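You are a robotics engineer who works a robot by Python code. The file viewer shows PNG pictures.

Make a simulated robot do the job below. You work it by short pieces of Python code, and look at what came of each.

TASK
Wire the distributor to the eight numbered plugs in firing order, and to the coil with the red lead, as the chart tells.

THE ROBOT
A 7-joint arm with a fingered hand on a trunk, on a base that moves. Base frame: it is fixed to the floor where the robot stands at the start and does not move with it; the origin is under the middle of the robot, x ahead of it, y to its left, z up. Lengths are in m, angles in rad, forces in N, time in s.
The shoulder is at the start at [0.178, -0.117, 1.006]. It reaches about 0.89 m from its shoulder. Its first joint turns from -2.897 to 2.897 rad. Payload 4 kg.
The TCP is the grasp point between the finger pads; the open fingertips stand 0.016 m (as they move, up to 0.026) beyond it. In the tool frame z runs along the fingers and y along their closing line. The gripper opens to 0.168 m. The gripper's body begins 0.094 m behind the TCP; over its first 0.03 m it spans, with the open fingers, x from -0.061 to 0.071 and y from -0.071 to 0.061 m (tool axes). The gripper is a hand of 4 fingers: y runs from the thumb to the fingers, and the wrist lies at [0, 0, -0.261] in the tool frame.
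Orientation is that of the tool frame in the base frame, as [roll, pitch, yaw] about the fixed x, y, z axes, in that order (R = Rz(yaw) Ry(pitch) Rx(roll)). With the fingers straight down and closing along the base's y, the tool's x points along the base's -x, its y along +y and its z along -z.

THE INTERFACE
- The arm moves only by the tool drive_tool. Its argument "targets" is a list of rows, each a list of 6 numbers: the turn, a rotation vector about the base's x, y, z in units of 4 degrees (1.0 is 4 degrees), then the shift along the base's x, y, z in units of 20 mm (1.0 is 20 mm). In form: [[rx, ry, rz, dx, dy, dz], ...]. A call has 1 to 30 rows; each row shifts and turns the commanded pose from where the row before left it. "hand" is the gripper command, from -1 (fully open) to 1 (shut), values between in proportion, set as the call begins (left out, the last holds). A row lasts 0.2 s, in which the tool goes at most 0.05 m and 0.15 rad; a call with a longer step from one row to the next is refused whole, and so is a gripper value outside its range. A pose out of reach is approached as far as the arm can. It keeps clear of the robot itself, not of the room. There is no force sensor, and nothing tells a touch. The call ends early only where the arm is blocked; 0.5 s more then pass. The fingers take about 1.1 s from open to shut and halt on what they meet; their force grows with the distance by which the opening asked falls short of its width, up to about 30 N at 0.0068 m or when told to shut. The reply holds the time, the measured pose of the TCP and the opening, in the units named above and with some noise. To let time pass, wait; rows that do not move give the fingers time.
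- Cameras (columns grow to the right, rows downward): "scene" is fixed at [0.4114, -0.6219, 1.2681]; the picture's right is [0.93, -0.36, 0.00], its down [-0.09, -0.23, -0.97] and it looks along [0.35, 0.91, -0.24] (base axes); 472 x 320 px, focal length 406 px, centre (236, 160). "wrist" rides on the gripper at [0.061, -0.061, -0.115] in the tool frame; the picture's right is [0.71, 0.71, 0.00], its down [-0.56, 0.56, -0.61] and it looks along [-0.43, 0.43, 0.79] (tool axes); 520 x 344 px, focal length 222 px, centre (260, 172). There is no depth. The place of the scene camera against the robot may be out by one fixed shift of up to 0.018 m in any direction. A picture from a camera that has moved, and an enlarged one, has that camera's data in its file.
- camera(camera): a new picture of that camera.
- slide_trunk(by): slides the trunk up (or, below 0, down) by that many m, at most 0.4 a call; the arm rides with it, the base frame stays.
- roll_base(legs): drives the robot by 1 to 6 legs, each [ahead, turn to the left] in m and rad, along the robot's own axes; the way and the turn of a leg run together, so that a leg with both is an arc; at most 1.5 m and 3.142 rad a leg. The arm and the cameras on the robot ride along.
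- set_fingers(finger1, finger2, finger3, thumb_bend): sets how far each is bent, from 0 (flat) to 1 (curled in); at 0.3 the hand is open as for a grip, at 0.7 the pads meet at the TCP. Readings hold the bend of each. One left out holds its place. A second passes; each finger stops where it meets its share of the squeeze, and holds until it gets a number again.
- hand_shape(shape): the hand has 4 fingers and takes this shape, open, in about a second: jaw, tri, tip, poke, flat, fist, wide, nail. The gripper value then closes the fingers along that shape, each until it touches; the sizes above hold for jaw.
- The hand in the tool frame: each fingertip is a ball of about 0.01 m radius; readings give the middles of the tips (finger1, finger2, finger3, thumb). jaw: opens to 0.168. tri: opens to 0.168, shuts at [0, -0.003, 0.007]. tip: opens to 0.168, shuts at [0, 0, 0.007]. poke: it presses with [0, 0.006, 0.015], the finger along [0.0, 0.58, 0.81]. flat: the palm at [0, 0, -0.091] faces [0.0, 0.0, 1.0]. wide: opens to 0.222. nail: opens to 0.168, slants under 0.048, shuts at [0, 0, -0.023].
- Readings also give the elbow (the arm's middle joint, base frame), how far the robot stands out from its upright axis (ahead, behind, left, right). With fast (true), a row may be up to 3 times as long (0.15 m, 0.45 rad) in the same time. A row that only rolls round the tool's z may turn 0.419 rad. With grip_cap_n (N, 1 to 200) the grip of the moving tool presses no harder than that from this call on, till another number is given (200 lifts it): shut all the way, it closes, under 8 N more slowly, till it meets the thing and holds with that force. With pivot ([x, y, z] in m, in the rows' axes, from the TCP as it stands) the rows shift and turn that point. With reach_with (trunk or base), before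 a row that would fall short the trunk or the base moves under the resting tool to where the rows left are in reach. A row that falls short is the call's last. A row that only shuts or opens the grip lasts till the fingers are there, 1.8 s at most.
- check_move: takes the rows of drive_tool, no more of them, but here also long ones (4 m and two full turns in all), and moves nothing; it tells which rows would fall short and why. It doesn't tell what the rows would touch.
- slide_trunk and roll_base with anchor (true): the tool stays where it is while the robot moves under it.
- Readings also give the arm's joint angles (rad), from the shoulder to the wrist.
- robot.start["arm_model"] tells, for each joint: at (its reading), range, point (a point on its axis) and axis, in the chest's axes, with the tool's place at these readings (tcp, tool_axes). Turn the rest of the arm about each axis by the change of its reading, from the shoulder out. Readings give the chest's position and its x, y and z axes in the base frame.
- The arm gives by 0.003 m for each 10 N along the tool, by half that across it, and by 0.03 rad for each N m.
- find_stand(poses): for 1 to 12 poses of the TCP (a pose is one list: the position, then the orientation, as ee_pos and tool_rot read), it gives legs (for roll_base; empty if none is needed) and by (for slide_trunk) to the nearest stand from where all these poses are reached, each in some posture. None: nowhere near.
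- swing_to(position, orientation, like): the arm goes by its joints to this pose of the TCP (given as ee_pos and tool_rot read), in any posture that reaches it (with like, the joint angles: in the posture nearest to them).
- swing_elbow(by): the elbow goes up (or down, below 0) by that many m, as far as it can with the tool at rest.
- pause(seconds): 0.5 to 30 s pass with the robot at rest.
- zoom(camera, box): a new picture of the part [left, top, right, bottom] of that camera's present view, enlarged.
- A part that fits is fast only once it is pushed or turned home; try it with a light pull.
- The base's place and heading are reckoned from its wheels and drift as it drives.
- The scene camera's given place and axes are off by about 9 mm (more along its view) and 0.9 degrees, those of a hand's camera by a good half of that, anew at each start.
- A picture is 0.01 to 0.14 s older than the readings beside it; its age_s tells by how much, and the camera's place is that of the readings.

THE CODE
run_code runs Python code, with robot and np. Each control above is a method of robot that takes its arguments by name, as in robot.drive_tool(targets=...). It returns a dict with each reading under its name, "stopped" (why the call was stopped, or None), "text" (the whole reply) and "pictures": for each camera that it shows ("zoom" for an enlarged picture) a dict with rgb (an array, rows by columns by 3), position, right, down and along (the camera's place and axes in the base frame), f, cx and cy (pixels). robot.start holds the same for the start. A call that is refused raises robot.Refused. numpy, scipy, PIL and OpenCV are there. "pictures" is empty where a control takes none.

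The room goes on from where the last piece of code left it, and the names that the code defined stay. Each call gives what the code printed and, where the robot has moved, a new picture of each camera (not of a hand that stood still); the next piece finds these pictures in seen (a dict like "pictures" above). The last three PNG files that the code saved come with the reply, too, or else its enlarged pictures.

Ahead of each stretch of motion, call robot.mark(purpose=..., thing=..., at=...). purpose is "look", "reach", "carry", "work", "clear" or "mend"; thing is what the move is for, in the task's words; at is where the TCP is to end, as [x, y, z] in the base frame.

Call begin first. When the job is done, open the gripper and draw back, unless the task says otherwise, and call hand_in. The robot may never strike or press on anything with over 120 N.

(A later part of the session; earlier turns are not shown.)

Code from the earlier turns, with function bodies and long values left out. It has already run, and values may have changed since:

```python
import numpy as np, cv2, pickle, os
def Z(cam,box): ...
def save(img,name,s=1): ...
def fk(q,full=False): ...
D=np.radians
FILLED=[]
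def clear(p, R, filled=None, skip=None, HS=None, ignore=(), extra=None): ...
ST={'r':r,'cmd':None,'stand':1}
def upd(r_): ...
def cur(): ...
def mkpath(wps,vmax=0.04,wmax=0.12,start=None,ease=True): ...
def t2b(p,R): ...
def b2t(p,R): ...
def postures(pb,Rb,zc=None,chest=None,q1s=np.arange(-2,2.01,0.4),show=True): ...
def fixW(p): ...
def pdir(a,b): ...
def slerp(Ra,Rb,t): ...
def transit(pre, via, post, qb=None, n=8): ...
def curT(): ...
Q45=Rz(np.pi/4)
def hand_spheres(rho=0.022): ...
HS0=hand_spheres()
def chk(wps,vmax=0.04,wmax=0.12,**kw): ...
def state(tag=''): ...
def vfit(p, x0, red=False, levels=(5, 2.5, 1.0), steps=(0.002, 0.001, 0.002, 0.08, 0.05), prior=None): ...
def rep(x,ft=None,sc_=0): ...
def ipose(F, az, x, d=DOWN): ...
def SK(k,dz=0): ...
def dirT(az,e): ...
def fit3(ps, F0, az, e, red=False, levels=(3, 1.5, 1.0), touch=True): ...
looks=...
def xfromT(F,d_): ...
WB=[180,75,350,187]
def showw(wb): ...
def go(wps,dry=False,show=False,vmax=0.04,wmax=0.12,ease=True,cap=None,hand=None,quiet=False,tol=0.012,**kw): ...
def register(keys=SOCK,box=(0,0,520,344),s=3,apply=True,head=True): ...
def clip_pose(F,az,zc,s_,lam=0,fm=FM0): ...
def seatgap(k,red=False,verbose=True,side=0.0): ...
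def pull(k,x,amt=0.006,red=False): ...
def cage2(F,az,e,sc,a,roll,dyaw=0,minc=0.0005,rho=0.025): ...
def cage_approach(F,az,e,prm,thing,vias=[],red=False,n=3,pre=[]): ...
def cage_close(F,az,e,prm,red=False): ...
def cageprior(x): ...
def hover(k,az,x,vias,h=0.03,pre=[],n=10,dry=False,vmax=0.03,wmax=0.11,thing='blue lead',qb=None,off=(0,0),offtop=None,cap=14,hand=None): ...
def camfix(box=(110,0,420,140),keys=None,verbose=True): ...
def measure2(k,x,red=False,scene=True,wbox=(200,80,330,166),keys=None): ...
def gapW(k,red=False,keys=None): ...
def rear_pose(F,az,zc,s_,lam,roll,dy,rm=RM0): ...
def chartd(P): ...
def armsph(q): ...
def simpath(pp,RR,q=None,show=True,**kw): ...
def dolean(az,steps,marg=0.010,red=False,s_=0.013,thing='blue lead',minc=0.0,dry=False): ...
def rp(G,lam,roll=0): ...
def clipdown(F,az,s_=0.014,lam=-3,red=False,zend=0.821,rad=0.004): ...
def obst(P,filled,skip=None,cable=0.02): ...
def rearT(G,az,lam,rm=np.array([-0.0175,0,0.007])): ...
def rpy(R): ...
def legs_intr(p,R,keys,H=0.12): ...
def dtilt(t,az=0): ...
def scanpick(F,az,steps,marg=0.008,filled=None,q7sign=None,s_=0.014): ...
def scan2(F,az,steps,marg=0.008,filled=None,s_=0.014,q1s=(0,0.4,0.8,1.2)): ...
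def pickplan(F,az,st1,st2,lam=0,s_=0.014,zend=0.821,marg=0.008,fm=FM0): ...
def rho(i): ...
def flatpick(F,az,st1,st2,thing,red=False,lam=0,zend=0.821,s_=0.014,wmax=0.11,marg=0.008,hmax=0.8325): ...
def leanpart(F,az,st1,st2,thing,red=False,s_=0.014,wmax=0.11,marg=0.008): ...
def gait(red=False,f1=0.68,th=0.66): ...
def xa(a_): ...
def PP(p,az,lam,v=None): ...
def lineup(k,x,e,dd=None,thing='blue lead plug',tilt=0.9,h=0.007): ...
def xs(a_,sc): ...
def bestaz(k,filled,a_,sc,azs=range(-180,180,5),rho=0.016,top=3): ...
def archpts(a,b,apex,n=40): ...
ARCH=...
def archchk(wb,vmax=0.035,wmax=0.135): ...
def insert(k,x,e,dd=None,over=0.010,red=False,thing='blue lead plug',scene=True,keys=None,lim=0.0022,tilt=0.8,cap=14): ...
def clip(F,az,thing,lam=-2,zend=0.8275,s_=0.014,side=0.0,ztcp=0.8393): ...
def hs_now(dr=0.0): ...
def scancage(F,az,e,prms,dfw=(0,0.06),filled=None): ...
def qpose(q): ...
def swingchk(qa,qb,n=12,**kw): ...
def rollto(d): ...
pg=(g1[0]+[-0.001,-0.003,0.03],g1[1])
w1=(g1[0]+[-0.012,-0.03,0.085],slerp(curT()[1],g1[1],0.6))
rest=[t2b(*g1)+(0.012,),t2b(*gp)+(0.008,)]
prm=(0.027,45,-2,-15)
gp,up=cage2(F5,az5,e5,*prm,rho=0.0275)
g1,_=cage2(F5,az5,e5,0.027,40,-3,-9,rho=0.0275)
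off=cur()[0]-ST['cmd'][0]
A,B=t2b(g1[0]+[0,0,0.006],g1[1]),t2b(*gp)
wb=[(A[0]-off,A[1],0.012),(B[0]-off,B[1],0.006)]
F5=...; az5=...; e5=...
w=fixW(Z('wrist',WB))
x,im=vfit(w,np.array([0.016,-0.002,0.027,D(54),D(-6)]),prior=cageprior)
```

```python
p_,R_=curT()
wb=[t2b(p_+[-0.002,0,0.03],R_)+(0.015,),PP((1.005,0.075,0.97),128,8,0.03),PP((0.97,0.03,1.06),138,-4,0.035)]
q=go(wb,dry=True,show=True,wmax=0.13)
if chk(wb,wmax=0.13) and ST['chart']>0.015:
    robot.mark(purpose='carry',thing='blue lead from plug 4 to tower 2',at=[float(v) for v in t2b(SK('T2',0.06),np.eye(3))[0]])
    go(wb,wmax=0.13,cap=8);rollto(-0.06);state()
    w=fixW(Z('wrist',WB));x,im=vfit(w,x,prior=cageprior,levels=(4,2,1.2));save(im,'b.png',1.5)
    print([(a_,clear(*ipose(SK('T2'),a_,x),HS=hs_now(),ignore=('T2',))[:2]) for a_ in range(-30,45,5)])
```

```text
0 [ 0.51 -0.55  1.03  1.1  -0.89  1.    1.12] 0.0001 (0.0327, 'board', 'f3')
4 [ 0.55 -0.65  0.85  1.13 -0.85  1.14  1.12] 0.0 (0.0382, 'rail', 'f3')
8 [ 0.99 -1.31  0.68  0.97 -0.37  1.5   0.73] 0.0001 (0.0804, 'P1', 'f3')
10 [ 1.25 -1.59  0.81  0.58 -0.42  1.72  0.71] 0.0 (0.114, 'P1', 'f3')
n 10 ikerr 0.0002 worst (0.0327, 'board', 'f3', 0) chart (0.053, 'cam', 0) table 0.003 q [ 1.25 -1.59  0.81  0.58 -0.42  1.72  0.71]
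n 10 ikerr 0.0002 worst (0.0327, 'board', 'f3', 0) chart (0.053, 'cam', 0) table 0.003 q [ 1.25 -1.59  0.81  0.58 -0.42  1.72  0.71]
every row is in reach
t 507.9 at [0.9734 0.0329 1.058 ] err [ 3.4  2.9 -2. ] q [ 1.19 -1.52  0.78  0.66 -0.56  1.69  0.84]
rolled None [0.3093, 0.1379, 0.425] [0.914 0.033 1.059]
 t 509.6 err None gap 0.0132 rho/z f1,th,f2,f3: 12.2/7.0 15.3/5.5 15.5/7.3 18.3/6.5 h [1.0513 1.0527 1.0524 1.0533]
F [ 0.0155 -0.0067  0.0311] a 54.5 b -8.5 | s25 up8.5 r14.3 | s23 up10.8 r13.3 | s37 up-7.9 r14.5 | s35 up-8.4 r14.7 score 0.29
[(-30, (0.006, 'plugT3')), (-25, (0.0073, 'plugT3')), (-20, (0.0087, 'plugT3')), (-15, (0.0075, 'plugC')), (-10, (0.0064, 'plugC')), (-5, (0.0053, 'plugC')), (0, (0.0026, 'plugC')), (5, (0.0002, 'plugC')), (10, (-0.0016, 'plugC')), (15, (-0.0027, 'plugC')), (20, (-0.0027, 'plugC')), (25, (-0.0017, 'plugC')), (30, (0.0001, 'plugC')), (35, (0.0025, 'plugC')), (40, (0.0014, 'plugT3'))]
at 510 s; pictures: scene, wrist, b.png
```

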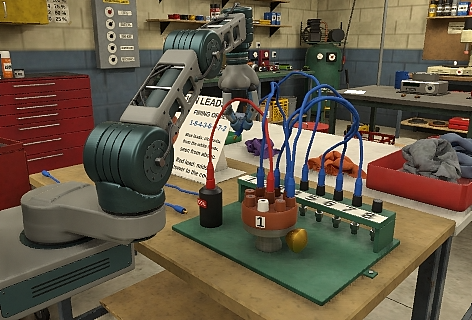

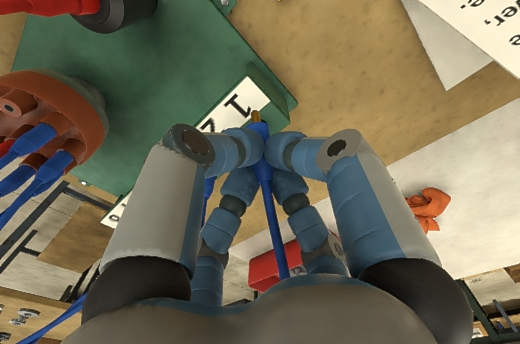

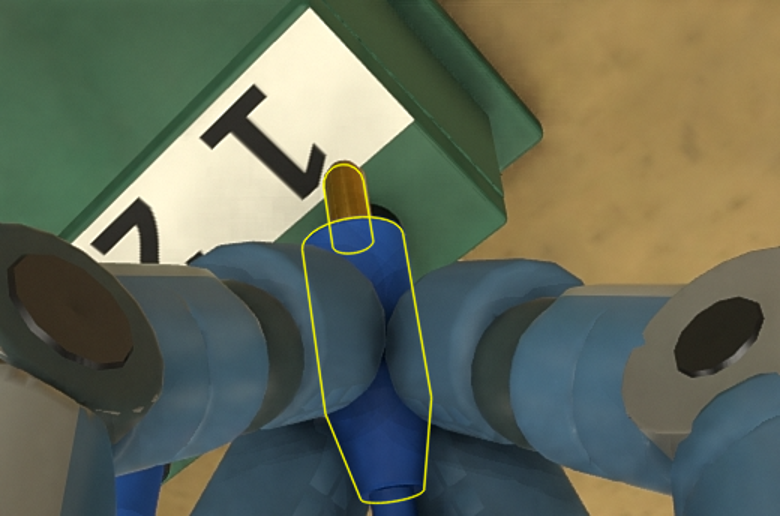

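```python
ARCH['T3']=archpts('T3','P3',1.2);xg=x.copy();az_i=-20
tgt=ipose(SK('T2',0.028),az_i,xg);top=ipose(SK('T2',0.055)+[-0.018,0.01,0],az_i,xg)
L=postures(*t2b(*tgt),q1s=np.arange(0.8,2.3,0.2))
qb=postures(*t2b(*tgt),q1s=[1.8],show=False)[0][1]
wb=transit([],[(0.85,-0.01,1.16),(0.765,-0.06,1.21),(0.70,-0.10,1.165),(0.69,-0.135,1.10)],[top+(0.02,),tgt+(0.012,)],qb=qb,n=12)
showw(wb);q=go(wb,dry=True,show=True,wmax=0.135,vmax=0.035);archchk(wb);ok=chk(wb,wmax=0.135,vmax=0.035)
if ok and q[0]<2.15:
    robot.mark(purpose='carry',thing='blue lead from plug 4 to tower 2',at=[float(v) for v in wb[-1][0]])
    if go(wb,wmax=0.135,vmax=0.035):
        state();w=fixW(Z('wrist',WB));x,im=vfit(w,xg,prior=cageprior,levels=(4,2,1.2))
        im=register(keys=['T1','T2','T7'],box=(110,0,420,140),s=4,head=False)
        x,e,dd=measure2('T2',x)
```

```text
[ 1.6  -1.79 -0.43  2.51  0.22  0.45 -0.35] margin 0.06
[ 1.8  -1.93 -0.29  2.4   0.18  0.41 -0.38] margin 0.17
[ 2.   -2.06 -0.17  2.29  0.13  0.4  -0.42] margin 0.28
[ 2.2  -2.18 -0.07  2.18  0.08  0.39 -0.46] margin 0.18
[0.898 0.022 1.095] z [ 0.11  0.02 -0.99] Xaz 138
[0.879 0.009 1.126] z [ 0.18  0.07 -0.98] Xaz 139
[ 0.857 -0.005  1.153] z [ 0.25  0.12 -0.96] Xaz 139
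[ 0.832 -0.021  1.176] z [ 0.33  0.14 -0.93] Xaz 139
[ 0.801 -0.039  1.198] z [ 0.42  0.16 -0.89] Xaz 139
[ 0.77  -0.057  1.21 ] z [ 0.49  0.16 -0.85] Xaz 138
[ 0.738 -0.074  1.202] z [ 0.54  0.14 -0.83] Xaz 138
[ 0.708 -0.091  1.178] z [ 0.56  0.11 -0.82] Xaz 139
[ 0.696 -0.111  1.15 ] z [ 0.58  0.06 -0.81] Xaz 139
[ 0.69  -0.13   1.115] z [ 0.58  0.01 -0.82] Xaz 141
[ 0.696 -0.14   1.081] z [ 0.58 -0.03 -0.81] Xaz 147
[ 0.719 -0.153  1.05 ] z [ 0.59 -0.09 -0.81] Xaz 154
[ 0.737 -0.163  1.023] z [ 0.59 -0.09 -0.81] Xaz 154
0 [ 1.18 -1.51  0.78  0.66 -0.55  1.69  0.83] 0.0 (0.1158, 'P1', 'f3')
4 [ 1.46 -1.67  0.39  0.99 -0.61  1.47  0.75] 0.0001 (0.1434, 'plugcoil', 'th')
8 [ 2.53 -2.35  0.29  1.03 -0.75  1.22  0.48] 0.0002 (0.1701, 'plugcoil', 'th')
12 [ 2.56 -2.34 -0.15  1.9  -0.2   0.78 -0.23] 0.0 (0.1138, 'plugC', 'f3')
16 [ 2.43 -2.34 -0.04  2.07  0.04  0.48 -0.5 ] 0.0 (0.0328, 'plugC', 'f3')
19 [ 2.41 -2.3   0.04  2.07  0.03  0.41 -0.51] 0.0 (0.0098, 'plugC', 'f3')
n 19 ikerr 0.0002 worst (0.0098, 'plugC', 'f3', 19) chart (0.187, 'f1', 0) table 0.174 q [ 2.41 -2.3   0.04  2.07  0.03  0.41 -0.51]
{'red': (0.008, 'f3', 19), 'T4': (0.042, 'f3', 19), 'T5': (0.053, 'f3', 19), 'T6': (0.051, 'f3', 19), 'T3': (0.009, 'f2', 19)}
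n 19 ikerr 0.0002 worst (0.0098, 'plugC', 'f3', 19) chart (0.187, 'f1', 0) table 0.174 q [ 2.41 -2.3   0.04  2.07  0.03  0.41 -0.51]
every row is in reach
at 510 s; pictures: scene, wrist
```

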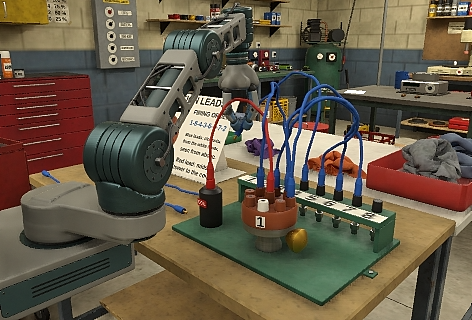

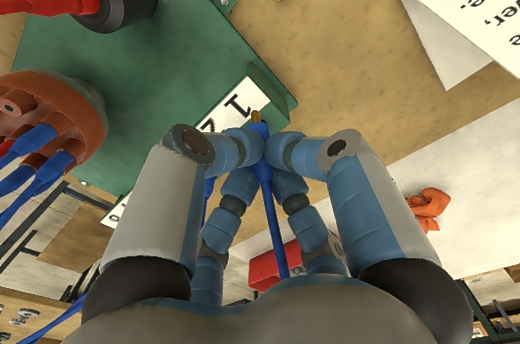

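```python
rollto(-0.07)
L=postures(*t2b(*tgt),q1s=np.arange(0.8,2.3,0.2))
qb=postures(*t2b(*tgt),q1s=[1.6],show=False)[0][1]
wb=transit([],[(0.815,-0.005,1.16),(0.76,-0.06,1.21),(0.70,-0.10,1.165),(0.69,-0.135,1.10)],[top+(0.02,),tgt+(0.012,)],qb=qb,n=12)
showw(wb);q=go(wb,dry=True,show=True,wmax=0.135,vmax=0.035);archchk(wb);ok=chk(wb,wmax=0.135,vmax=0.035)
```

```text
rolled None [0.2433, 0.1127, 0.424] [0.844 0.031 1.058]
[ 1.2  -1.32 -0.42  2.5   0.17  0.44 -0.39] margin 0.07
[ 1.4  -1.54 -0.28  2.39  0.19  0.41 -0.37] margin 0.18
[ 1.6  -1.73 -0.15  2.27  0.18  0.4  -0.37] margin 0.30
[ 1.8  -1.9  -0.03  2.14  0.16  0.4  -0.39] margin 0.42
[ 2.   -2.05  0.08  2.02  0.13  0.42 -0.42] margin 0.31
[ 2.2  -2.19  0.18  1.89  0.09  0.44 -0.46] margin 0.17
[0.839 0.023 1.096] z [ 0.13  0.03 -0.99] Xaz 138
[0.829 0.011 1.129] z [ 0.21  0.09 -0.97] Xaz 138
[ 0.817 -0.003  1.156] z [ 0.29  0.13 -0.95] Xaz 138
[ 0.801 -0.021  1.181] z [ 0.37  0.15 -0.92] Xaz 138
[ 0.778 -0.044  1.203] z [ 0.45  0.16 -0.88] Xaz 137
[ 0.754 -0.064  1.209] z [ 0.51  0.15 -0.84] Xaz 136
[ 0.725 -0.081  1.194] z [ 0.53  0.13 -0.83] Xaz 137
[ 0.702 -0.097  1.169] z [ 0.55  0.1  -0.83] Xaz 138
[ 0.694 -0.116  1.142] z [ 0.56  0.06 -0.83] Xaz 139
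[ 0.69  -0.133  1.109] z [ 0.57  0.01 -0.82] Xaz 142
[ 0.697 -0.141  1.079] z [ 0.58 -0.03 -0.82] Xaz 147
[ 0.719 -0.153  1.05 ] z [ 0.59 -0.09 -0.81] Xaz 154
[ 0.737 -0.163  1.023] z [ 0.59 -0.09 -0.81] Xaz 154
0 [ 1.19 -1.51  0.78  0.66 -0.55  1.69  0.84] 0.0 (0.0855, 'plugcoil', 'th')
4 [ 1.48 -1.66  0.42  0.91 -0.62  1.44  0.74] 0.0 (0.137, 'plugcoil', 'th')
8 [ 2.63 -2.35  0.64  0.51 -1.22  1.29  0.87] 0.0003 (0.1613, 'plugcoil', 'th')
9 [ 2.7  -2.35  0.74  0.36 -1.46  1.29  1.02] 0.0089 (0.1471, 'plugT3', 'f3')
10 [ 2.76 -2.35  0.8   0.33 -1.46  1.29  0.92] 0.0245 (0.1235, 'plugT3', 'f3')
11 [ 2.78 -2.35  0.9   0.25 -1.46  1.32  0.84] 0.0376 (0.0962, 'plugC', 'f3')
12 [ 2.76 -2.35  1.05  0.07 -1.46  1.36  0.77] 0.0438 (0.0684, 'plugC', 'f3')
13 [ 2.75 -2.35  1.09  0.04 -1.46  1.38  0.72] 0.044 (0.0491, 'plugC', 'f3')
14 [ 2.75 -2.35  1.1   0.04 -1.46  1.39  0.69] 0.0482 (0.0345, 'plugC', 'f3')
15 [ 2.76 -2.35  1.12  0.04 -1.46  1.38  0.67] 0.0518 (0.0218, 'plugC', 'f3')
16 [ 2.77 -2.35  1.13  0.04 -1.46  1.37  0.66] 0.0558 (0.0127, 'plugC', 'f3')
17 [ 2.77 -2.35  1.14  0.04 -1.46  1.37  0.66] 0.0575 (0.0098, 'plugC', 'f3')
n 17 ikerr 0.0575 worst (0.0098, 'plugC', 'f3', 17) chart (0.215, 'f1', 0) table 0.174 q [ 2.77 -2.35  1.14  0.04 -1.46  1.37  0.66]
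{'red': (0.008, 'f3', 17), 'T4': (0.042, 'f3', 17), 'T5': (0.053, 'f3', 17), 'T6': (0.051, 'f3', 17), 'T3': (0.009, 'f2', 17)}
n 17 ikerr 0.0575 worst (0.0098, 'plugC', 'f3', 17) chart (0.215, 'f1', 0) table 0.174 q [ 2.77 -2.35  1.14  0.04 -1.46  1.37  0.66]
every row is in reach
at 511 s; pictures: scene, wrist
```

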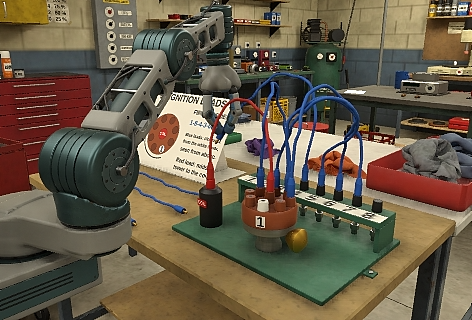

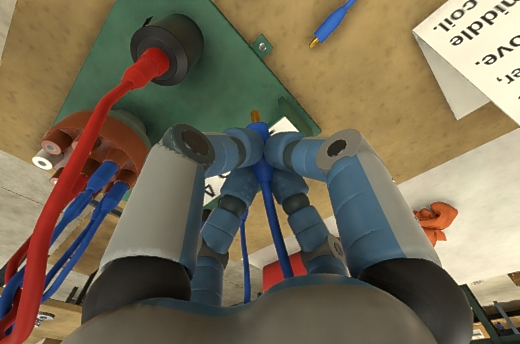

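```python
pc,Rc_=cur();qn=np.array(ST['r']['joint angles'])
for q1 in (0.8,0.4):
    q_=postures(pc,Rc_,q1s=[q1],show=True)[0][1];print('elbow dz',fk(q_,True)[2][3][2]-fk(qn,True)[2][3][2])
    rows,pp,RR=mkpath(wb,0.035,0.135);simpath(pp,RR,q=q_,show=True)
```

```text
[ 0.8  -1.26  0.39  1.29  0.44  1.42 -0.02] margin 0.59
elbow dz 0.06678567823247608
0 [ 0.8  -1.26  0.39  1.29  0.44  1.42 -0.02] 0.0001 (0.0855, 'plugcoil', 'th')
4 [ 1.24 -1.49  0.18  1.26 -0.23  1.34  0.41] 0.0001 (0.137, 'plugcoil', 'th')
8 [ 1.65 -1.79 -0.21  1.72 -0.08  1.05  0.11] 0.0 (0.1613, 'plugcoil', 'th')
12 [ 1.79 -1.93 -0.23  2.15  0.15  0.61 -0.29] 0.0 (0.0684, 'plugC', 'f3')
16 [ 1.75 -1.86 -0.07  2.18  0.17  0.41 -0.39] 0.0002 (0.0127, 'plugC', 'f3')
17 [ 1.75 -1.86 -0.06  2.18  0.17  0.4  -0.39] 0.0 (0.0098, 'plugC', 'f3')
n 17 ikerr 0.0002 worst (0.0098, 'plugC', 'f3', 17) chart (0.215, 'f1', 0) table 0.174 q [ 1.75 -1.86 -0.06  2.18  0.17  0.4  -0.39]
[ 0.4  -0.74  0.16  1.61  0.26  1.34  0.04] margin 0.67
elbow dz 0.0914612246258277
0 [ 0.4  -0.74  0.16  1.61  0.26  1.34  0.04] 0.0 (0.0855, 'plugcoil', 'th')
4 [ 0.68 -0.77 -0.15  1.63 -0.4   1.3   0.43] 0.0001 (0.137, 'plugcoil', 'th')
8 [ 0.94 -0.78 -0.61  2.01 -0.52  1.15  0.25] 0.0001 (0.1613, 'plugcoil', 'th')
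12 [ 0.84 -0.64 -0.88  2.56 -0.11  0.85 -0.4 ] 0.0003 (0.0684, 'plugC', 'f3')
16 [ 1.08 -1.16 -0.52  2.56  0.15  0.48 -0.42] 0.0 (0.0127, 'plugC', 'f3')
17 [ 1.08 -1.15 -0.5   2.56  0.15  0.46 -0.42] 0.0 (0.0098, 'plugC', 'f3')
n 17 ikerr 0.0003 worst (0.0098, 'plugC', 'f3', 17) chart (0.215, 'f1', 0) table 0.174 q [ 1.08 -1.15 -0.5   2.56  0.15  0.46 -0.42]
at 511 s; pictures: none, as the robot has not moved
```

```python
robot.mark(purpose='carry',thing='blue lead from plug 4 to tower 2',at=[float(v) for v in wb[-1][0]])
r_=upd(robot.swing_elbow(by=0.06));ST['cmd']=None;print(r_['joint angles'],np.round(curT()[0],3))
q=go(wb,dry=True,wmax=0.135,vmax=0.035);ok=chk(wb,wmax=0.135,vmax=0.035)
if ok and q[0]<2.15:
    if go(wb,wmax=0.135,vmax=0.035):
        state();w=fixW(Z('wrist',WB));x,im=vfit(w,xg,prior=cageprior,levels=(4,2,1.2))
        im=register(keys=['T1','T2','T7'],box=(110,0,420,140),s=4,head=False);save(im,'b.png',1)
        x,e,dd=measure2('T2',x)
```

```text
[0.789, -0.99, 0.656, 0.869, -1.435, 1.627, 1.595] [0.844 0.031 1.058]
n 17 ikerr 0.058 worst (0.0098, 'plugC', 'f3', 17) chart (0.215, 'f1', 0) table 0.174 q [ 2.78 -2.35  1.14  0.04 -1.46  1.37  0.66]
n 17 ikerr 0.058 worst (0.0098, 'plugC', 'f3', 17) chart (0.215, 'f1', 0) table 0.174 q [ 2.78 -2.35  1.14  0.04 -1.46  1.37  0.66]
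every row is in reach
at 513 s; pictures: scene, wrist
```

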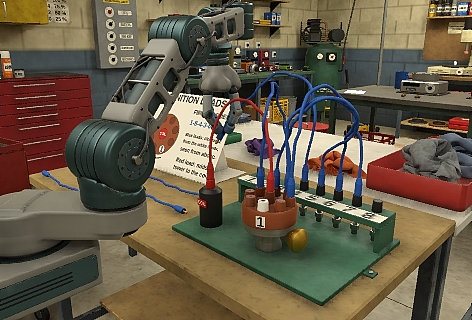

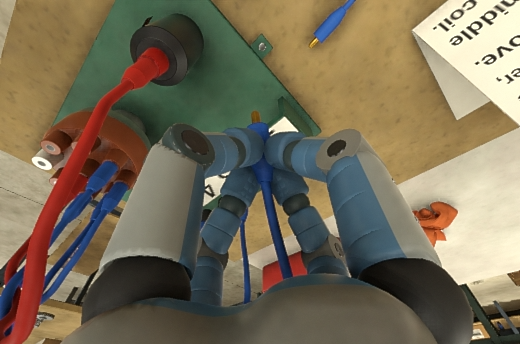

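```python
qa=np.array(ST['r']['joint angles'])
wp=wb[4];L=postures(*wp[:2],q1s=[1.2,1.4,1.6],show=True)
for m,qe in L[:2]:
    print(swingchk(qa,qe,n=12))
    d=[]
    for t in np.linspace(0,1,13):
        p,R=b2t(*qpose(qa+(qe-qa)*t));P=np.vstack([HS0[0]@R.T+p,p+R@Q45.T@(x[:3]+0.012*pdir(x[3],x[4]))]);r_=np.r_[HS0[1],0.004]
        d.append(min((np.linalg.norm(P[:,None]-ARCH[k][None],axis=2).min(1)-r_).min() for k in ('red','T3')))
    print(np.round(d,3))
```

```text
[ 1.2  -1.37 -0.14  1.55 -0.22  1.22  0.32] margin 0.79
[ 1.4  -1.59 -0.01  1.42 -0.21  1.23  0.32] margin 0.77
[ 1.6  -1.77  0.13  1.25 -0.26  1.25  0.35] margin 0.59
[0.845 0.031 1.059] [ 0.05 -0.05 -1.  ] (0.0863, 'plugcoil', 'th') 0.215
[0.83  0.034 1.087] [ 0.06  0.02 -1.  ] (0.095, 'plugcoil', 'th') 0.232
[0.818 0.033 1.114] [ 0.11  0.09 -0.99] (0.1087, 'plugcoil', 'th') 0.248
[0.809 0.026 1.14 ] [ 0.17  0.14 -0.97] (0.1228, 'plugcoil', 'th') 0.268
[0.8   0.011 1.163] [ 0.26  0.18 -0.95] (0.1361, 'plugcoil', 'th') 0.289
[ 0.791 -0.012  1.185] [ 0.35  0.18 -0.92] (0.1493, 'plugcoil', 'th') 0.316
[ 0.778 -0.044  1.203] [ 0.45  0.16 -0.88] (0.1645, 'plugcoil', 'th') 0.354
((0.0863, 'plugcoil', 'th'), np.float64(0.21503626921113805))
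[0.068 0.069 0.07  0.07  0.067 0.064 0.061 0.059 0.057 0.055 0.052 0.049 0.042]
[0.845 0.031 1.059] [ 0.05 -0.05 -1.  ] (0.0863, 'plugcoil', 'th') 0.215
[0.83  0.032 1.084] [ 0.07  0.02 -1.  ] (0.0918, 'plugcoil', 'th') 0.233
[0.818 0.029 1.109] [ 0.11  0.09 -0.99] (0.103, 'plugcoil', 'th') 0.249
[0.809 0.022 1.134] [ 0.17  0.14 -0.97] (0.1162, 'plugcoil', 'th') 0.267
[0.801 0.008 1.158] [ 0.26  0.18 -0.95] (0.1302, 'plugcoil', 'th') 0.288
[ 0.791 -0.014  1.181] [ 0.36  0.18 -0.92] (0.1459, 'plugcoil', 'th') 0.317
[ 0.778 -0.044  1.203] [ 0.45  0.16 -0.88] (0.1645, 'plugcoil', 'th') 0.354
((0.0863, 'plugcoil', 'th'), np.float64(0.21503626921113805))
[0.068 0.068 0.067 0.068 0.064 0.061 0.057 0.055 0.052 0.051 0.05  0.047 0.042]
at 513 s; pictures: none, as the robot has not moved
```

```python
def swing(pb,Rb,like):
    r_=upd(robot.swing_to(position=[float(v) for v in pb],orientation=rpy(Rb),like=[float(v) for v in like]));ST['cmd']=None
    print('swing',r_['stopped'],r_['t'],np.round(curT()[0],3),r_['joint angles']);return r_['stopped'] is None
if swing(wp[0],wp[1],L[0][1]):
    wb2=wb[5:];q=go(wb2,dry=True,wmax=0.135,vmax=0.035);ok=chk(wb2,wmax=0.135,vmax=0.035)
    if ok and q[0]<2.15 and go(wb2,wmax=0.135,vmax=0.035):
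        state();w=fixW(Z('wrist',WB));x,im=vfit(w,xg,prior=cageprior,levels=(4,2,1.2))
        im=register(keys=['T1','T2','T7'],box=(110,0,420,140),s=4,head=False);save(im,'b.png',1)
        x,e,dd=measure2('T2',x)
```

```text
Traceback (most recent call last):
  File "code311", line 4, in <module>
    if swing(wp[0],wp[1],L[0][1]):
       ~~~~~^^^^^^^^^^^^^^^^^^^^^
  File "code311", line 2, in swing
    r_=upd(robot.swing_to(position=[float(v) for v in pb],orientation=rpy(Rb),like=[float(v) for v in like]));ST['cmd']=None
           ~~~~~~~~~~~~~~^^^^^^^^^^^^^^^^^^^^^^^^^^^^^^^^^^^^^^^^^^^^^^^^^^^^^^^^^^^^^^^^^^^^^^^^^^^^^^^^^^^
Refused: it found no way there; nothing moved
at 513 s; pictures: scene, wrist
```

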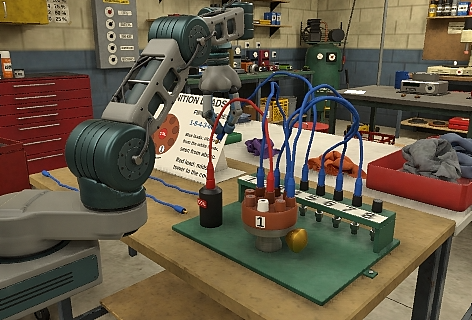

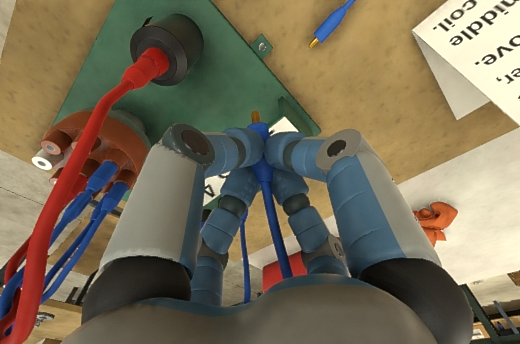

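```python
def jpath(qa,qe,n=6):
    p0_,R0_=cur();pq,Rq_=qpose(qa);dp=p0_-pq;out=[]
    for t in np.linspace(0,1,n+1)[1:]:
        p,R=qpose(qa+(qe-qa)*t);out.append((p+dp*(1-t),R))
    return out
for m,qe in L[:2]:
    wj=jpath(qa,qe)+wb[5:];q=go(wj,dry=True,show=True,wmax=0.135,vmax=0.035);chk(wj,wmax=0.135,vmax=0.035)
```

```text
0 [ 0.79 -1.    0.66  0.86 -1.44  1.63  1.6 ] 0.0 (0.0856, 'plugcoil', 'th')
4 [ 1.06 -1.16  0.37  0.94 -1.46  1.42  1.5 ] 0.0001 (0.1348, 'plugcoil', 'th')
8 [ 2.23 -2.07  0.63  0.43 -1.46  1.35  1.24] 0.0001 (0.1664, 'plugcoil', 'th')
10 [ 2.85 -2.35  0.75  0.41 -1.46  1.16  0.86] 0.0286 (0.1393, 'plugT3', 'f3')
11 [ 2.85 -2.35  0.82  0.35 -1.46  1.21  0.81] 0.0333 (0.1163, 'plugC', 'f3')
12 [ 2.85 -2.35  0.93  0.24 -1.46  1.25  0.74] 0.0437 (0.0885, 'plugC', 'f3')
13 [ 2.85 -2.35  1.07  0.07 -1.46  1.27  0.67] 0.0482 (0.0643, 'plugC', 'f3')
14 [ 2.85 -2.35  1.11  0.04 -1.46  1.28  0.62] 0.0494 (0.0466, 'plugC', 'f3')
15 [ 2.85 -2.35  1.12  0.04 -1.46  1.28  0.59] 0.053 (0.033, 'plugC', 'f3')
16 [ 2.85 -2.35  1.14  0.04 -1.46  1.28  0.58] 0.0555 (0.0211, 'plugC', 'f3')
17 [ 2.85 -2.35  1.15  0.04 -1.46  1.28  0.58] 0.0586 (0.0125, 'plugC', 'f3')
18 [ 2.85 -2.35  1.15  0.04 -1.46  1.28  0.58] 0.06 (0.0098, 'plugC', 'f3')
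n 18 ikerr 0.06 worst (0.0098, 'plugC', 'f3', 18) chart (0.215, 'f1', 0) table 0.174 q [ 2.85 -2.35  1.15  0.04 -1.46  1.28  0.58]
n 18 ikerr 0.06 worst (0.0098, 'plugC', 'f3', 18) chart (0.215, 'f1', 0) table 0.174 q [ 2.85 -2.35  1.15  0.04 -1.46  1.28  0.58]
every row is in reach
0 [ 0.79 -1.    0.66  0.86 -1.44  1.63  1.6 ] 0.0 (0.0856, 'plugcoil', 'th')
4 [ 1.15 -1.25  0.42  0.88 -1.46  1.42  1.5 ] 0.0002 (0.1309, 'plugcoil', 'th')
8 [ 2.26 -2.09  0.64  0.42 -1.46  1.35  1.23] 0.0001 (0.1657, 'plugcoil', 'th')
10 [ 2.73 -2.35  0.76  0.35 -1.46  1.29  0.98] 0.016 (0.1379, 'plugT3', 'f3')
11 [ 2.77 -2.35  0.83  0.31 -1.46  1.3   0.89] 0.0298 (0.1149, 'plugC', 'f3')
12 [ 2.78 -2.35  0.95  0.2  -1.46  1.33  0.81] 0.0415 (0.0872, 'plugC', 'f3')
13 [ 2.76 -2.35  1.07  0.04 -1.46  1.37  0.76] 0.0443 (0.0637, 'plugC', 'f3')
14 [ 2.76 -2.35  1.09  0.04 -1.46  1.38  0.71] 0.0454 (0.0461, 'plugC', 'f3')
15 [ 2.76 -2.35  1.11  0.04 -1.46  1.39  0.68] 0.0493 (0.0327, 'plugC', 'f3')
16 [ 2.77 -2.35  1.12  0.04 -1.46  1.38  0.67] 0.0527 (0.021, 'plugC', 'f3')
17 [ 2.77 -2.35  1.13  0.04 -1.46  1.37  0.66] 0.0564 (0.0125, 'plugC', 'f3')
18 [ 2.78 -2.35  1.14  0.04 -1.46  1.37  0.66] 0.058 (0.0098, 'plugC', 'f3')
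n 18 ikerr 0.058 worst (0.0098, 'plugC', 'f3', 18) chart (0.215, 'f1', 0) table 0.174 q [ 2.78 -2.35  1.14  0.04 -1.46  1.37  0.66]
n 18 ikerr 0.058 worst (0.0098, 'plugC', 'f3', 18) chart (0.215, 'f1', 0) table 0.174 q [ 2.78 -2.35  1.14  0.04 -1.46  1.37  0.66]
every row is in reach
at 513 s; pictures: scene, wrist
```

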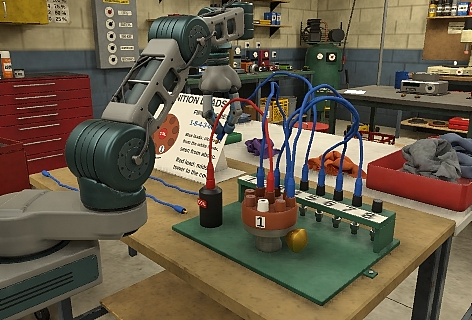

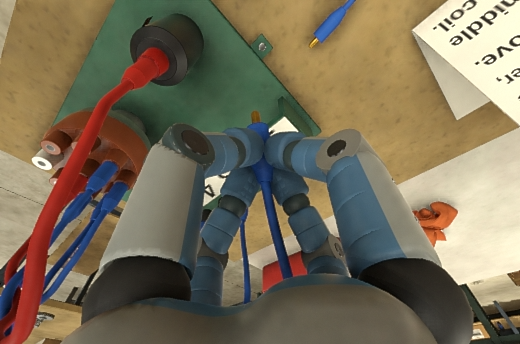

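```python
def Rzx(z,xaz):
    z=np.array(z,float);z[2]=-np.sqrt(1-z[0]**2-z[1]**2);h=dirT(D(xaz),0);n=np.cross([0,0,1],h);X=np.cross(n,z);X/=np.linalg.norm(X)
    if X@h<0: X=-X
    return np.stack([X,np.cross(z,X),z],1)@Q45
for ty in (0.3,0.42):
    wj=[t2b(np.array([0.84,0.035,1.10]),Rzx((0.05,ty*0.7,0),138)),t2b(np.array([0.825,0.02,1.145]),Rzx((0.22,ty,0),138)),t2b(np.array([0.802,-0.012,1.182]),Rzx((0.40,ty*0.75,0),138))]+wb[4:]
    q=go(wj,dry=True,show=True,wmax=0.135,vmax=0.035);archchk(wj);chk(wj,wmax=0.135,vmax=0.035)
```

```text
0 [ 0.79 -1.    0.66  0.86 -1.44  1.63  1.6 ] 0.0 (0.0856, 'plugcoil', 'th')
4 [ 1.03 -1.04  0.44  0.94 -1.43  1.27  1.44] 0.0002 (0.1287, 'plugcoil', 'th')
8 [ 1.9  -1.83  0.55  0.51 -1.46  1.39  1.35] 0.0001 (0.1711, 'plugcoil', 'th')
11 [ 2.73 -2.35  0.76  0.35 -1.46  1.29  0.98] 0.0159 (0.138, 'plugT3', 'f3')
12 [ 2.77 -2.35  0.83  0.31 -1.46  1.3   0.89] 0.0298 (0.115, 'plugC', 'f3')
13 [ 2.78 -2.35  0.95  0.2  -1.46  1.33  0.81] 0.0415 (0.0872, 'plugC', 'f3')
14 [ 2.76 -2.35  1.07  0.04 -1.46  1.37  0.76] 0.0443 (0.0637, 'plugC', 'f3')
15 [ 2.76 -2.35  1.09  0.04 -1.46  1.38  0.71] 0.0454 (0.0462, 'plugC', 'f3')
16 [ 2.76 -2.35  1.11  0.04 -1.46  1.39  0.68] 0.0493 (0.0327, 'plugC', 'f3')
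17 [ 2.77 -2.35  1.12  0.04 -1.46  1.38  0.67] 0.0527 (0.021, 'plugC', 'f3')
18 [ 2.77 -2.35  1.13  0.04 -1.46  1.37  0.66] 0.0564 (0.0125, 'plugC', 'f3')
19 [ 2.78 -2.35  1.14  0.04 -1.46  1.37  0.66] 0.058 (0.0098, 'plugC', 'f3')
n 19 ikerr 0.058 worst (0.0098, 'plugC', 'f3', 19) chart (0.215, 'f1', 0) table 0.174 q [ 2.78 -2.35  1.14  0.04 -1.46  1.37  0.66]
{'red': (0.008, 'f3', 19), 'T4': (0.042, 'f3', 19), 'T5': (0.053, 'f3', 19), 'T6': (0.051, 'f3', 19), 'T3': (0.009, 'f2', 19)}
n 19 ikerr 0.058 worst (0.0098, 'plugC', 'f3', 19) chart (0.215, 'f1', 0) table 0.174 q [ 2.78 -2.35  1.14  0.04 -1.46  1.37  0.66]
every row is in reach
0 [ 0.79 -1.    0.66  0.86 -1.44  1.63  1.6 ] 0.0 (0.0856, 'plugcoil', 'th')
4 [ 0.88 -0.84  0.43  1.07 -1.42  1.2   1.38] 0.0002 (0.1188, 'plugcoil', 'th')
8 [ 1.79 -1.8   0.46  0.74 -1.01  1.37  0.99] 0.0001 (0.1628, 'plugcoil', 'th')
12 [ 2.73 -2.35  0.76  0.35 -1.46  1.29  0.98] 0.0156 (0.1385, 'plugT3', 'f3')
13 [ 2.77 -2.35  0.83  0.31 -1.46  1.3   0.89] 0.0296 (0.1155, 'plugC', 'f3')
14 [ 2.78 -2.35  0.94  0.2  -1.46  1.33  0.81] 0.0413 (0.0877, 'plugC', 'f3')
15 [ 2.76 -2.35  1.07  0.04 -1.46  1.37  0.76] 0.0443 (0.064, 'plugC', 'f3')
16 [ 2.76 -2.35  1.09  0.04 -1.46  1.38  0.71] 0.0453 (0.0463, 'plugC', 'f3')
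17 [ 2.76 -2.35  1.11  0.04 -1.46  1.39  0.68] 0.0493 (0.0328, 'plugC', 'f3')
18 [ 2.77 -2.35  1.12  0.04 -1.46  1.38  0.67] 0.0527 (0.021, 'plugC', 'f3')
19 [ 2.77 -2.35  1.13  0.04 -1.46  1.37  0.66] 0.0564 (0.0125, 'plugC', 'f3')
20 [ 2.78 -2.35  1.14  0.04 -1.46  1.37  0.66] 0.058 (0.0098, 'plugC', 'f3')
n 20 ikerr 0.058 worst (0.0098, 'plugC', 'f3', 20) chart (0.215, 'f1', 0) table 0.174 q [ 2.78 -2.35  1.14  0.04 -1.46  1.37  0.66]
{'red': (0.008, 'f3', 20), 'T4': (0.042, 'f3', 20), 'T5': (0.053, 'f3', 20), 'T6': (0.051, 'f3', 20), 'T3': (0.009, 'f2', 20)}
n 20 ikerr 0.058 worst (0.0098, 'plugC', 'f3', 20) chart (0.215, 'f1', 0) table 0.174 q [ 2.78 -2.35  1.14  0.04 -1.46  1.37  0.66]
every row is in reach
at 513 s; pictures: scene, wrist
```

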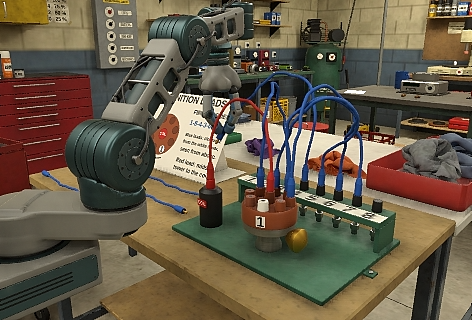

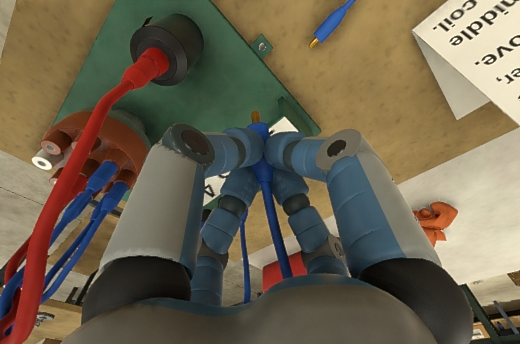

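```python
go(wj[:4],wmax=0.135,vmax=0.035);print(ST['r']['joint angles'])
wb2=wj[4:];q=go(wb2,dry=True,wmax=0.135,vmax=0.035)
if q[0]>2.15:
    r_=upd(robot.swing_elbow(by=0.08));ST['cmd']=None;print(r_['joint angles']);q=go(wb2,dry=True,wmax=0.135,vmax=0.035)
ok=chk(wb2,wmax=0.135,vmax=0.035)
if ok and q[0]<2.2 and go(wb2,wmax=0.135,vmax=0.035):
    state();w=fixW(Z('wrist',WB));x,im=vfit(w,xg,prior=cageprior,levels=(4,2,1.2))
    im=register(keys=['T1','T2','T7'],box=(110,0,420,140),s=4,head=False);save(im,'b.png',1)
    x,e,dd=measure2('T2',x)
```

```text
t 515.1 at [ 0.7748 -0.0451  1.204 ] err [-3.2 -1.4  0.7] q [ 0.91 -0.94 -0.3   1.7  -0.45  1.22  0.41]
[0.911, -0.935, -0.304, 1.705, -0.447, 1.22, 0.407]
n 12 ikerr 0.0003 worst (0.0098, 'plugC', 'f3', 12) chart (0.354, 'f1', 0) table 0.174 q [ 1.09 -1.16 -0.5   2.56  0.14  0.46 -0.42]
n 12 ikerr 0.0003 worst (0.0098, 'plugC', 'f3', 12) chart (0.354, 'f1', 0) table 0.174 q [ 1.09 -1.16 -0.5   2.56  0.14  0.46 -0.42]
every row is in reach
t 518.5 at [ 0.7363 -0.1621  1.0231] err [-0.3  0.9  0.6] q [ 1.13 -1.22 -0.47  2.53  0.16  0.46 -0.4 ]
 t 518.5 err [-0.3  0.9  0.6] gap 0.0131 rho/z f1,th,f2,f3: 12.2/7.0 15.1/6.4 14.4/7.0 18.3/6.5 h [1.0135 1.0102 1.0247 1.023 ]
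F [ 0.0141 -0.0058  0.0318] a 57.4 b -6.7 | s25 up8.9 r14.4 | s22 up10.9 r13.1 | s36 up-7.1 r14.0 | s34 up-8.8 r14.7 score 0.21
['T1', 'T2', 'T7'] stand [ 0.0029 -0.0009 -0.0003] res [-0.  -0.1  0.8 -0.  -0.7  0.8  0.3 -0.2 -0. ]
rings ['T1', 'T2', 'T7', 'P1', 'P2'] shift [-2.   1.2  1.7] rot [-0.0014 -0.001   0.0008] rms mm 0.03
F [ 0.0135 -0.0058  0.0328] a 58.8 b -5.3 | s26 up9.4 r15.1 | s23 up11.5 r13.4 | s36 up-6.8 r14.5 | s35 up-8.5 r13.9 score 0.24
ball-socket [ 4.2 -0.1 18.6] d [ 0.085  0.025 -0.996]
at 518 s; pictures: scene, wrist, b.png, a.png
```

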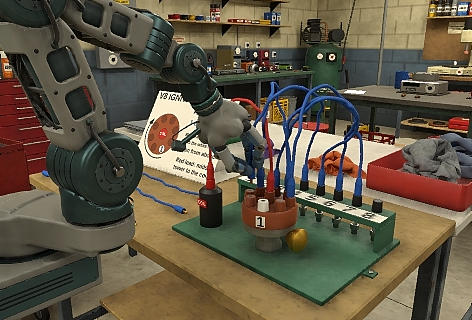

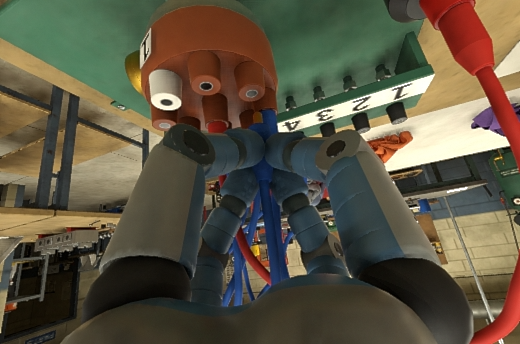

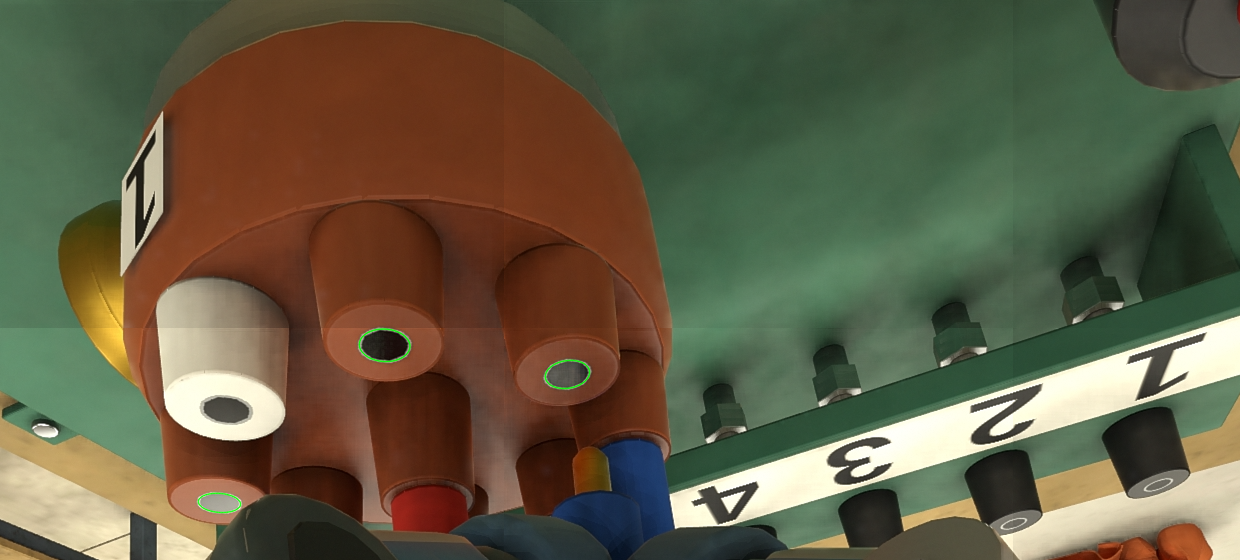

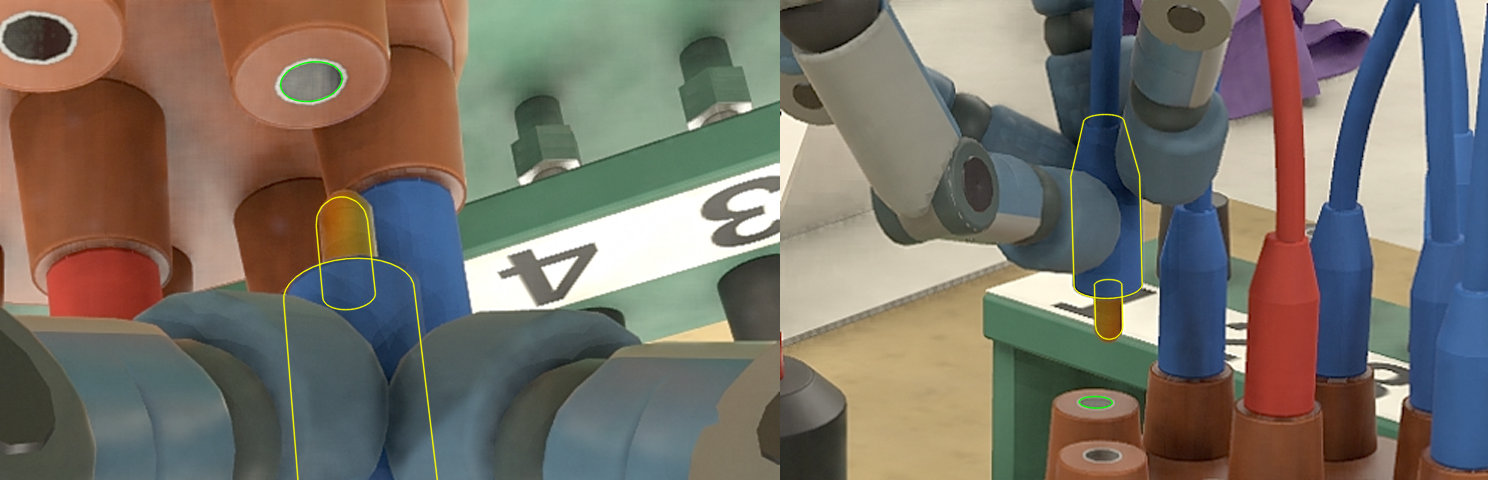

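```python
p_,R_=curT()
if chk([t2b(p_-e-[0,0,0.022],R_)+(0.008,)]):
    x,e,ok=insert('T2',x,e,dd,over=0.010,cap=12)
```

```text
n 7 ikerr 0.0002 worst (-0.003, 'T1', 'th', 7) chart (0.417, 'f1', 7) table 0.133 q [ 1.29 -1.42 -0.29  2.56  0.17  0.26 -0.35]
every row is in reach
t 519.4 at [ 0.7374 -0.1662  1.0123] err [ 0.1 -1.2  1.1] q [ 1.15 -1.28 -0.39  2.48  0.2   0.49 -0.4 ]
rings ['T1', 'T2'] shift [-1.8  1.9  3.2] rot [ 0.0001 -0.      0.0003] rms mm 0.03
F [ 0.0132 -0.0054  0.0329] a 60.1 b -4.3 | s26 up9.1 r15.0 | s24 up11.2 r13.1 | s35 up-7.3 r15.0 | s35 up-9.1 r14.0 score 0.24
ball-socket [ 1.3 -0.2  6.9] d [ 0.048  0.016 -0.999]
t 521.1 at [ 0.7368 -0.164   0.993 ] err [0.6 0.7 9.3] q [ 1.29 -1.46 -0.26  2.46  0.21  0.38 -0.36]
 t 521.1 err [0.6 0.7 9.3] gap 0.0136 rho/z f1,th,f2,f3: 11.0/5.9 14.1/5.2 14.4/7.0 18.3/6.5 h [0.9847 0.9824 0.9937 0.9929]
face-socket if no slip [ 2.2 -1.4 -2.6]
T2 gap mm -0.1 level 1.00
few rings ['T1']
T2 gap (hand camera) mm -0.6 level 1.00 untied
at 521 s; pictures: scene, wrist, a.png, b.png
```

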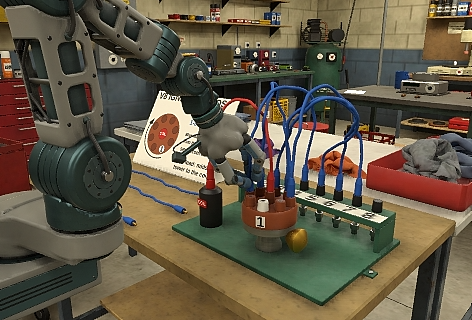

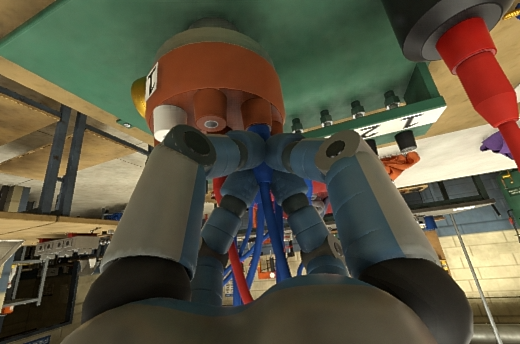

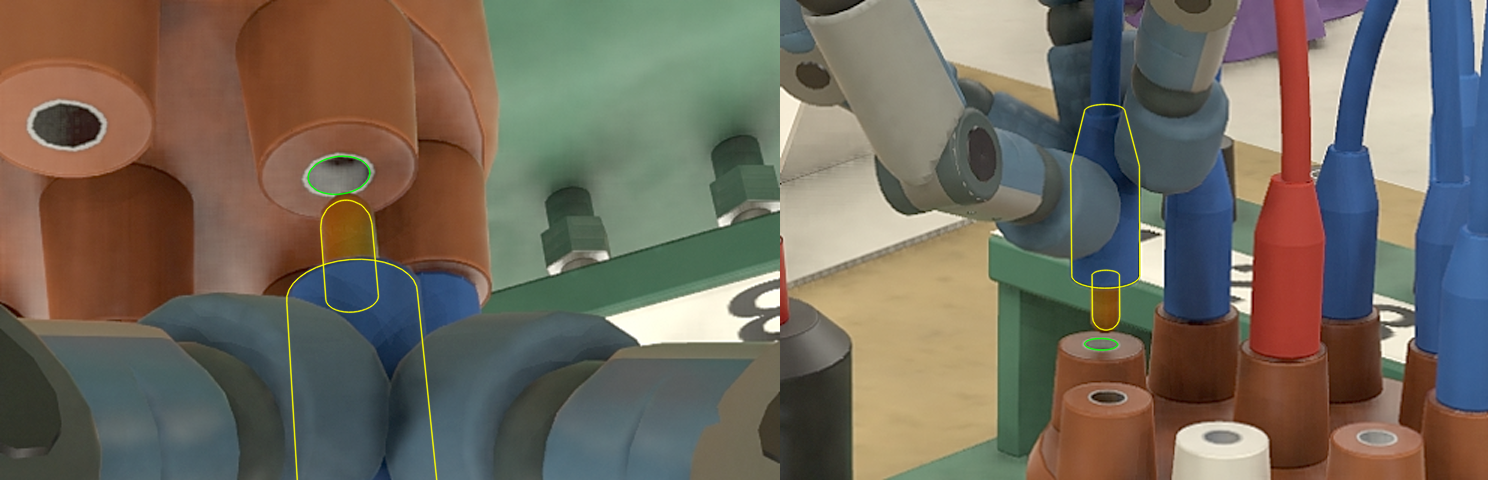

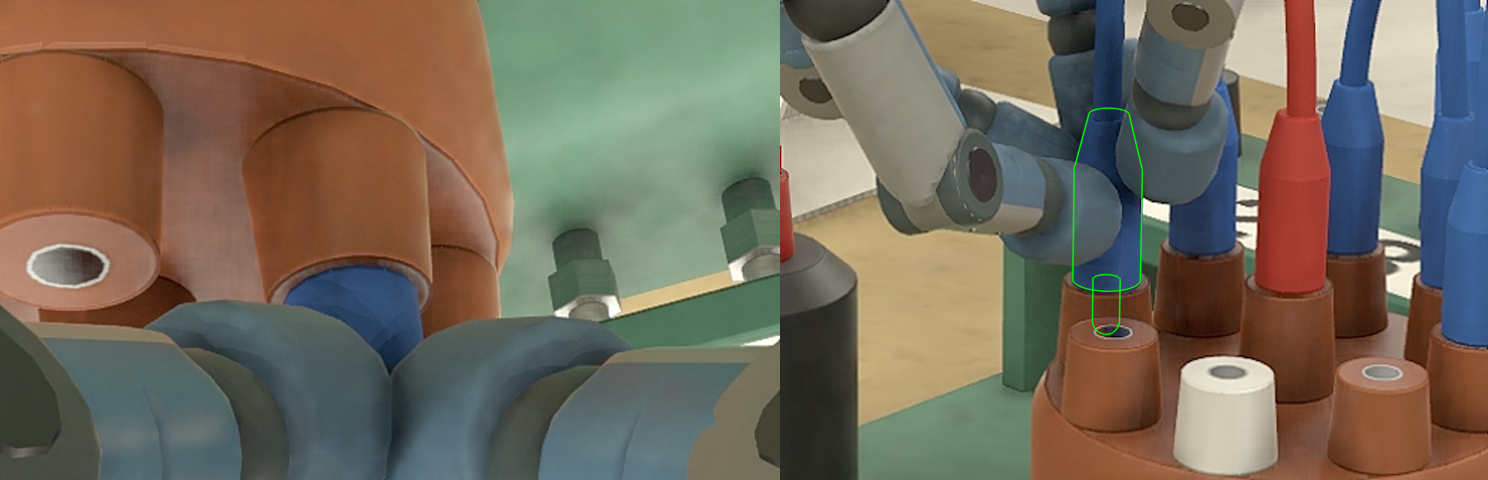

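```python
im=pull('T2',x);seatgap('T2')
base=FILLED+['T2']
for k,extra in (('T7',[]),('T1',['T7']),('T0',['T1','T7'])):
    for a_,sc in ((54,0.029),(60,0.029),(66,0.029),(60,0.025)):
        print(k,a_,sc,bestaz(k,base+extra,a_,sc,azs=range(-70,110,4),rho=0.015,top=4))
pm,Rm=b2t(*cur());Rv=Rm@Q45.T;Xd=Rv[:,0]*[1,1,0];Xd/=np.linalg.norm(Xd)
print(clear(pm,Rm,HS=hand_spheres(0.022),ignore=('T2',)))
F1=np.array([0.611,0.114,0.83]);az1=D(-89)
pre=[(pm+[0,0,0.016]+0.003*Xd,Rm,0.01),(pm+[0,0,0.033]+0.022*Xd,Rm,0.018)]
hv=clip_pose(F1,az1,0.86,0.014,-2);top=clip_pose(F1+[0.005,-0.02,0],az1-D(12),0.91,0.014,-2)
L=postures(*t2b(*hv),q1s=np.arange(0,1.7,0.4))
qb=postures(*t2b(*hv),q1s=[0.9],show=False)[0][1]
wb=transit(pre,[(0.675,-0.11,1.03),(0.63,0.0,0.99)],[top,hv+(0.02,)],qb=qb,n=7)
showw(wb);go(wb,dry=True,wmax=0.14);archchk(wb);ok=chk(wb,wmax=0.14)
```

```text
t 522.2 at [ 0.7374 -0.1648  0.9957] err [ 1.1 -0.1 -3.3] q [ 1.29 -1.44 -0.26  2.44  0.21  0.42 -0.37]
 t 522.2 err [ 1.1 -0.1 -3.3] gap 0.0133 rho/z f1,th,f2,f3: 11.0/5.9 14.1/5.2 14.4/7.0 18.3/6.5 h [0.9875 0.9853 0.9961 0.9953]
face-socket if no slip [ 2.2 -2.2 -0.5]
T2 gap mm 0.4 level 1.00
T7 54 0.029 10:8.7(plugC) -22:5.0(plugC) 102:1.0(plugT6)
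T7 60 0.029 14:7.1(plugT6) -18:5.0(plugC) 98:2.6(plugT6)
T7 66 0.029 -14:4.8(plugC) 18:4.5(plugC) 94:4.0(plugT6)
T7 60 0.025 14:6.3(plugC) -22:4.4(plugT6) 98:2.3(plugT6)
T1 54 0.029 38:8.5(plugC) -54:1.3(plugT2) 94:-0.7(plugT7)
T1 60 0.029 34:6.8(plugC) 62:4.5(plugC) -50:2.3(plugT2) 94:-1.2(plugT2)
T1 66 0.029 58:4.0(plugC) 30:3.9(plugC) -50:3.3(plugT2) 90:-2.8(plugT2)
T1 60 0.025 30:6.0(plugT2) 62:3.3(plugC) -54:1.8(plugT2) 94:-1.3(plugT2)
T0 54 0.029 -10:1.3(plugT1) 54:0.9(plugT7) 22:-3.3(plugT1) -70:-7.4(plugT1)
T0 60 0.029 -10:1.4(plugT1) 54:1.0(plugT1) -70:-6.7(plugT1)
T0 66 0.029 58:0.4(plugT1) -10:0.0(plugT7) 22:-5.7(plugT7) -70:-7.4(plugT2)
T0 60 0.025 -10:1.4(plugT7) 54:0.9(plugT1) 22:-5.5(plugT1) -70:-7.6(plugT1)
(0.004, 'plugC', 'f3')
[ 0.4  -1.39  0.04  2.51 -0.02  0.56 -1.36] margin 0.06
[ 0.8  -1.79  0.24  2.24 -0.02  0.64 -1.36] margin 0.33
[ 1.2  -2.11  0.42  1.96 -0.03  0.74 -1.43] margin 0.24
[ 0.735 -0.164  1.012] z [ 0.52 -0.1  -0.85] Xaz 156
[ 0.717 -0.156  1.029] z [ 0.52 -0.1  -0.85] Xaz 156
[ 0.684 -0.121  1.03 ] z [ 0.5  -0.02 -0.87] Xaz 170
[ 0.659 -0.083  1.026] z [ 0.44  0.06 -0.89] Xaz -174
[ 0.641 -0.041  1.009] z [ 0.35  0.1  -0.93] Xaz -158
[0.63  0.002 0.989] z [ 0.25  0.11 -0.96] Xaz -142
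[0.623 0.042 0.969] z [ 0.15  0.1  -0.98] Xaz -127
[0.62  0.083 0.945] z [ 0.07  0.07 -1.  ] Xaz -113
[0.622 0.124 0.918] z [ 0.01  0.03 -1.  ] Xaz -101
[0.61  0.145 0.868] z [-0.    0.03 -1.  ] Xaz -89
n 20 ikerr 0.0003 worst (0.0055, 'plugC', 'f3', 0) chart (0.285, 'f3', 19) table 0.029 q [ 0.7  -1.7   0.19  2.31 -0.02  0.61 -1.35]
{'red': (0.007, 'f3', 1), 'T4': (0.042, 'f3', 0), 'T5': (0.052, 'f3', 0), 'T6': (0.046, 'f3', 0), 'T3': (0.008, 'f2', 0)}
n 20 ikerr 0.0003 worst (0.0055, 'plugC', 'f3', 0) chart (0.285, 'f3', 19) table 0.029 q [ 0.7  -1.7   0.19  2.31 -0.02  0.61 -1.35]
every row is in reach
at 522 s; pictures: scene, wrist, 1694_zoom.png, 1695_zoom.png, 1696_zoom.png
```

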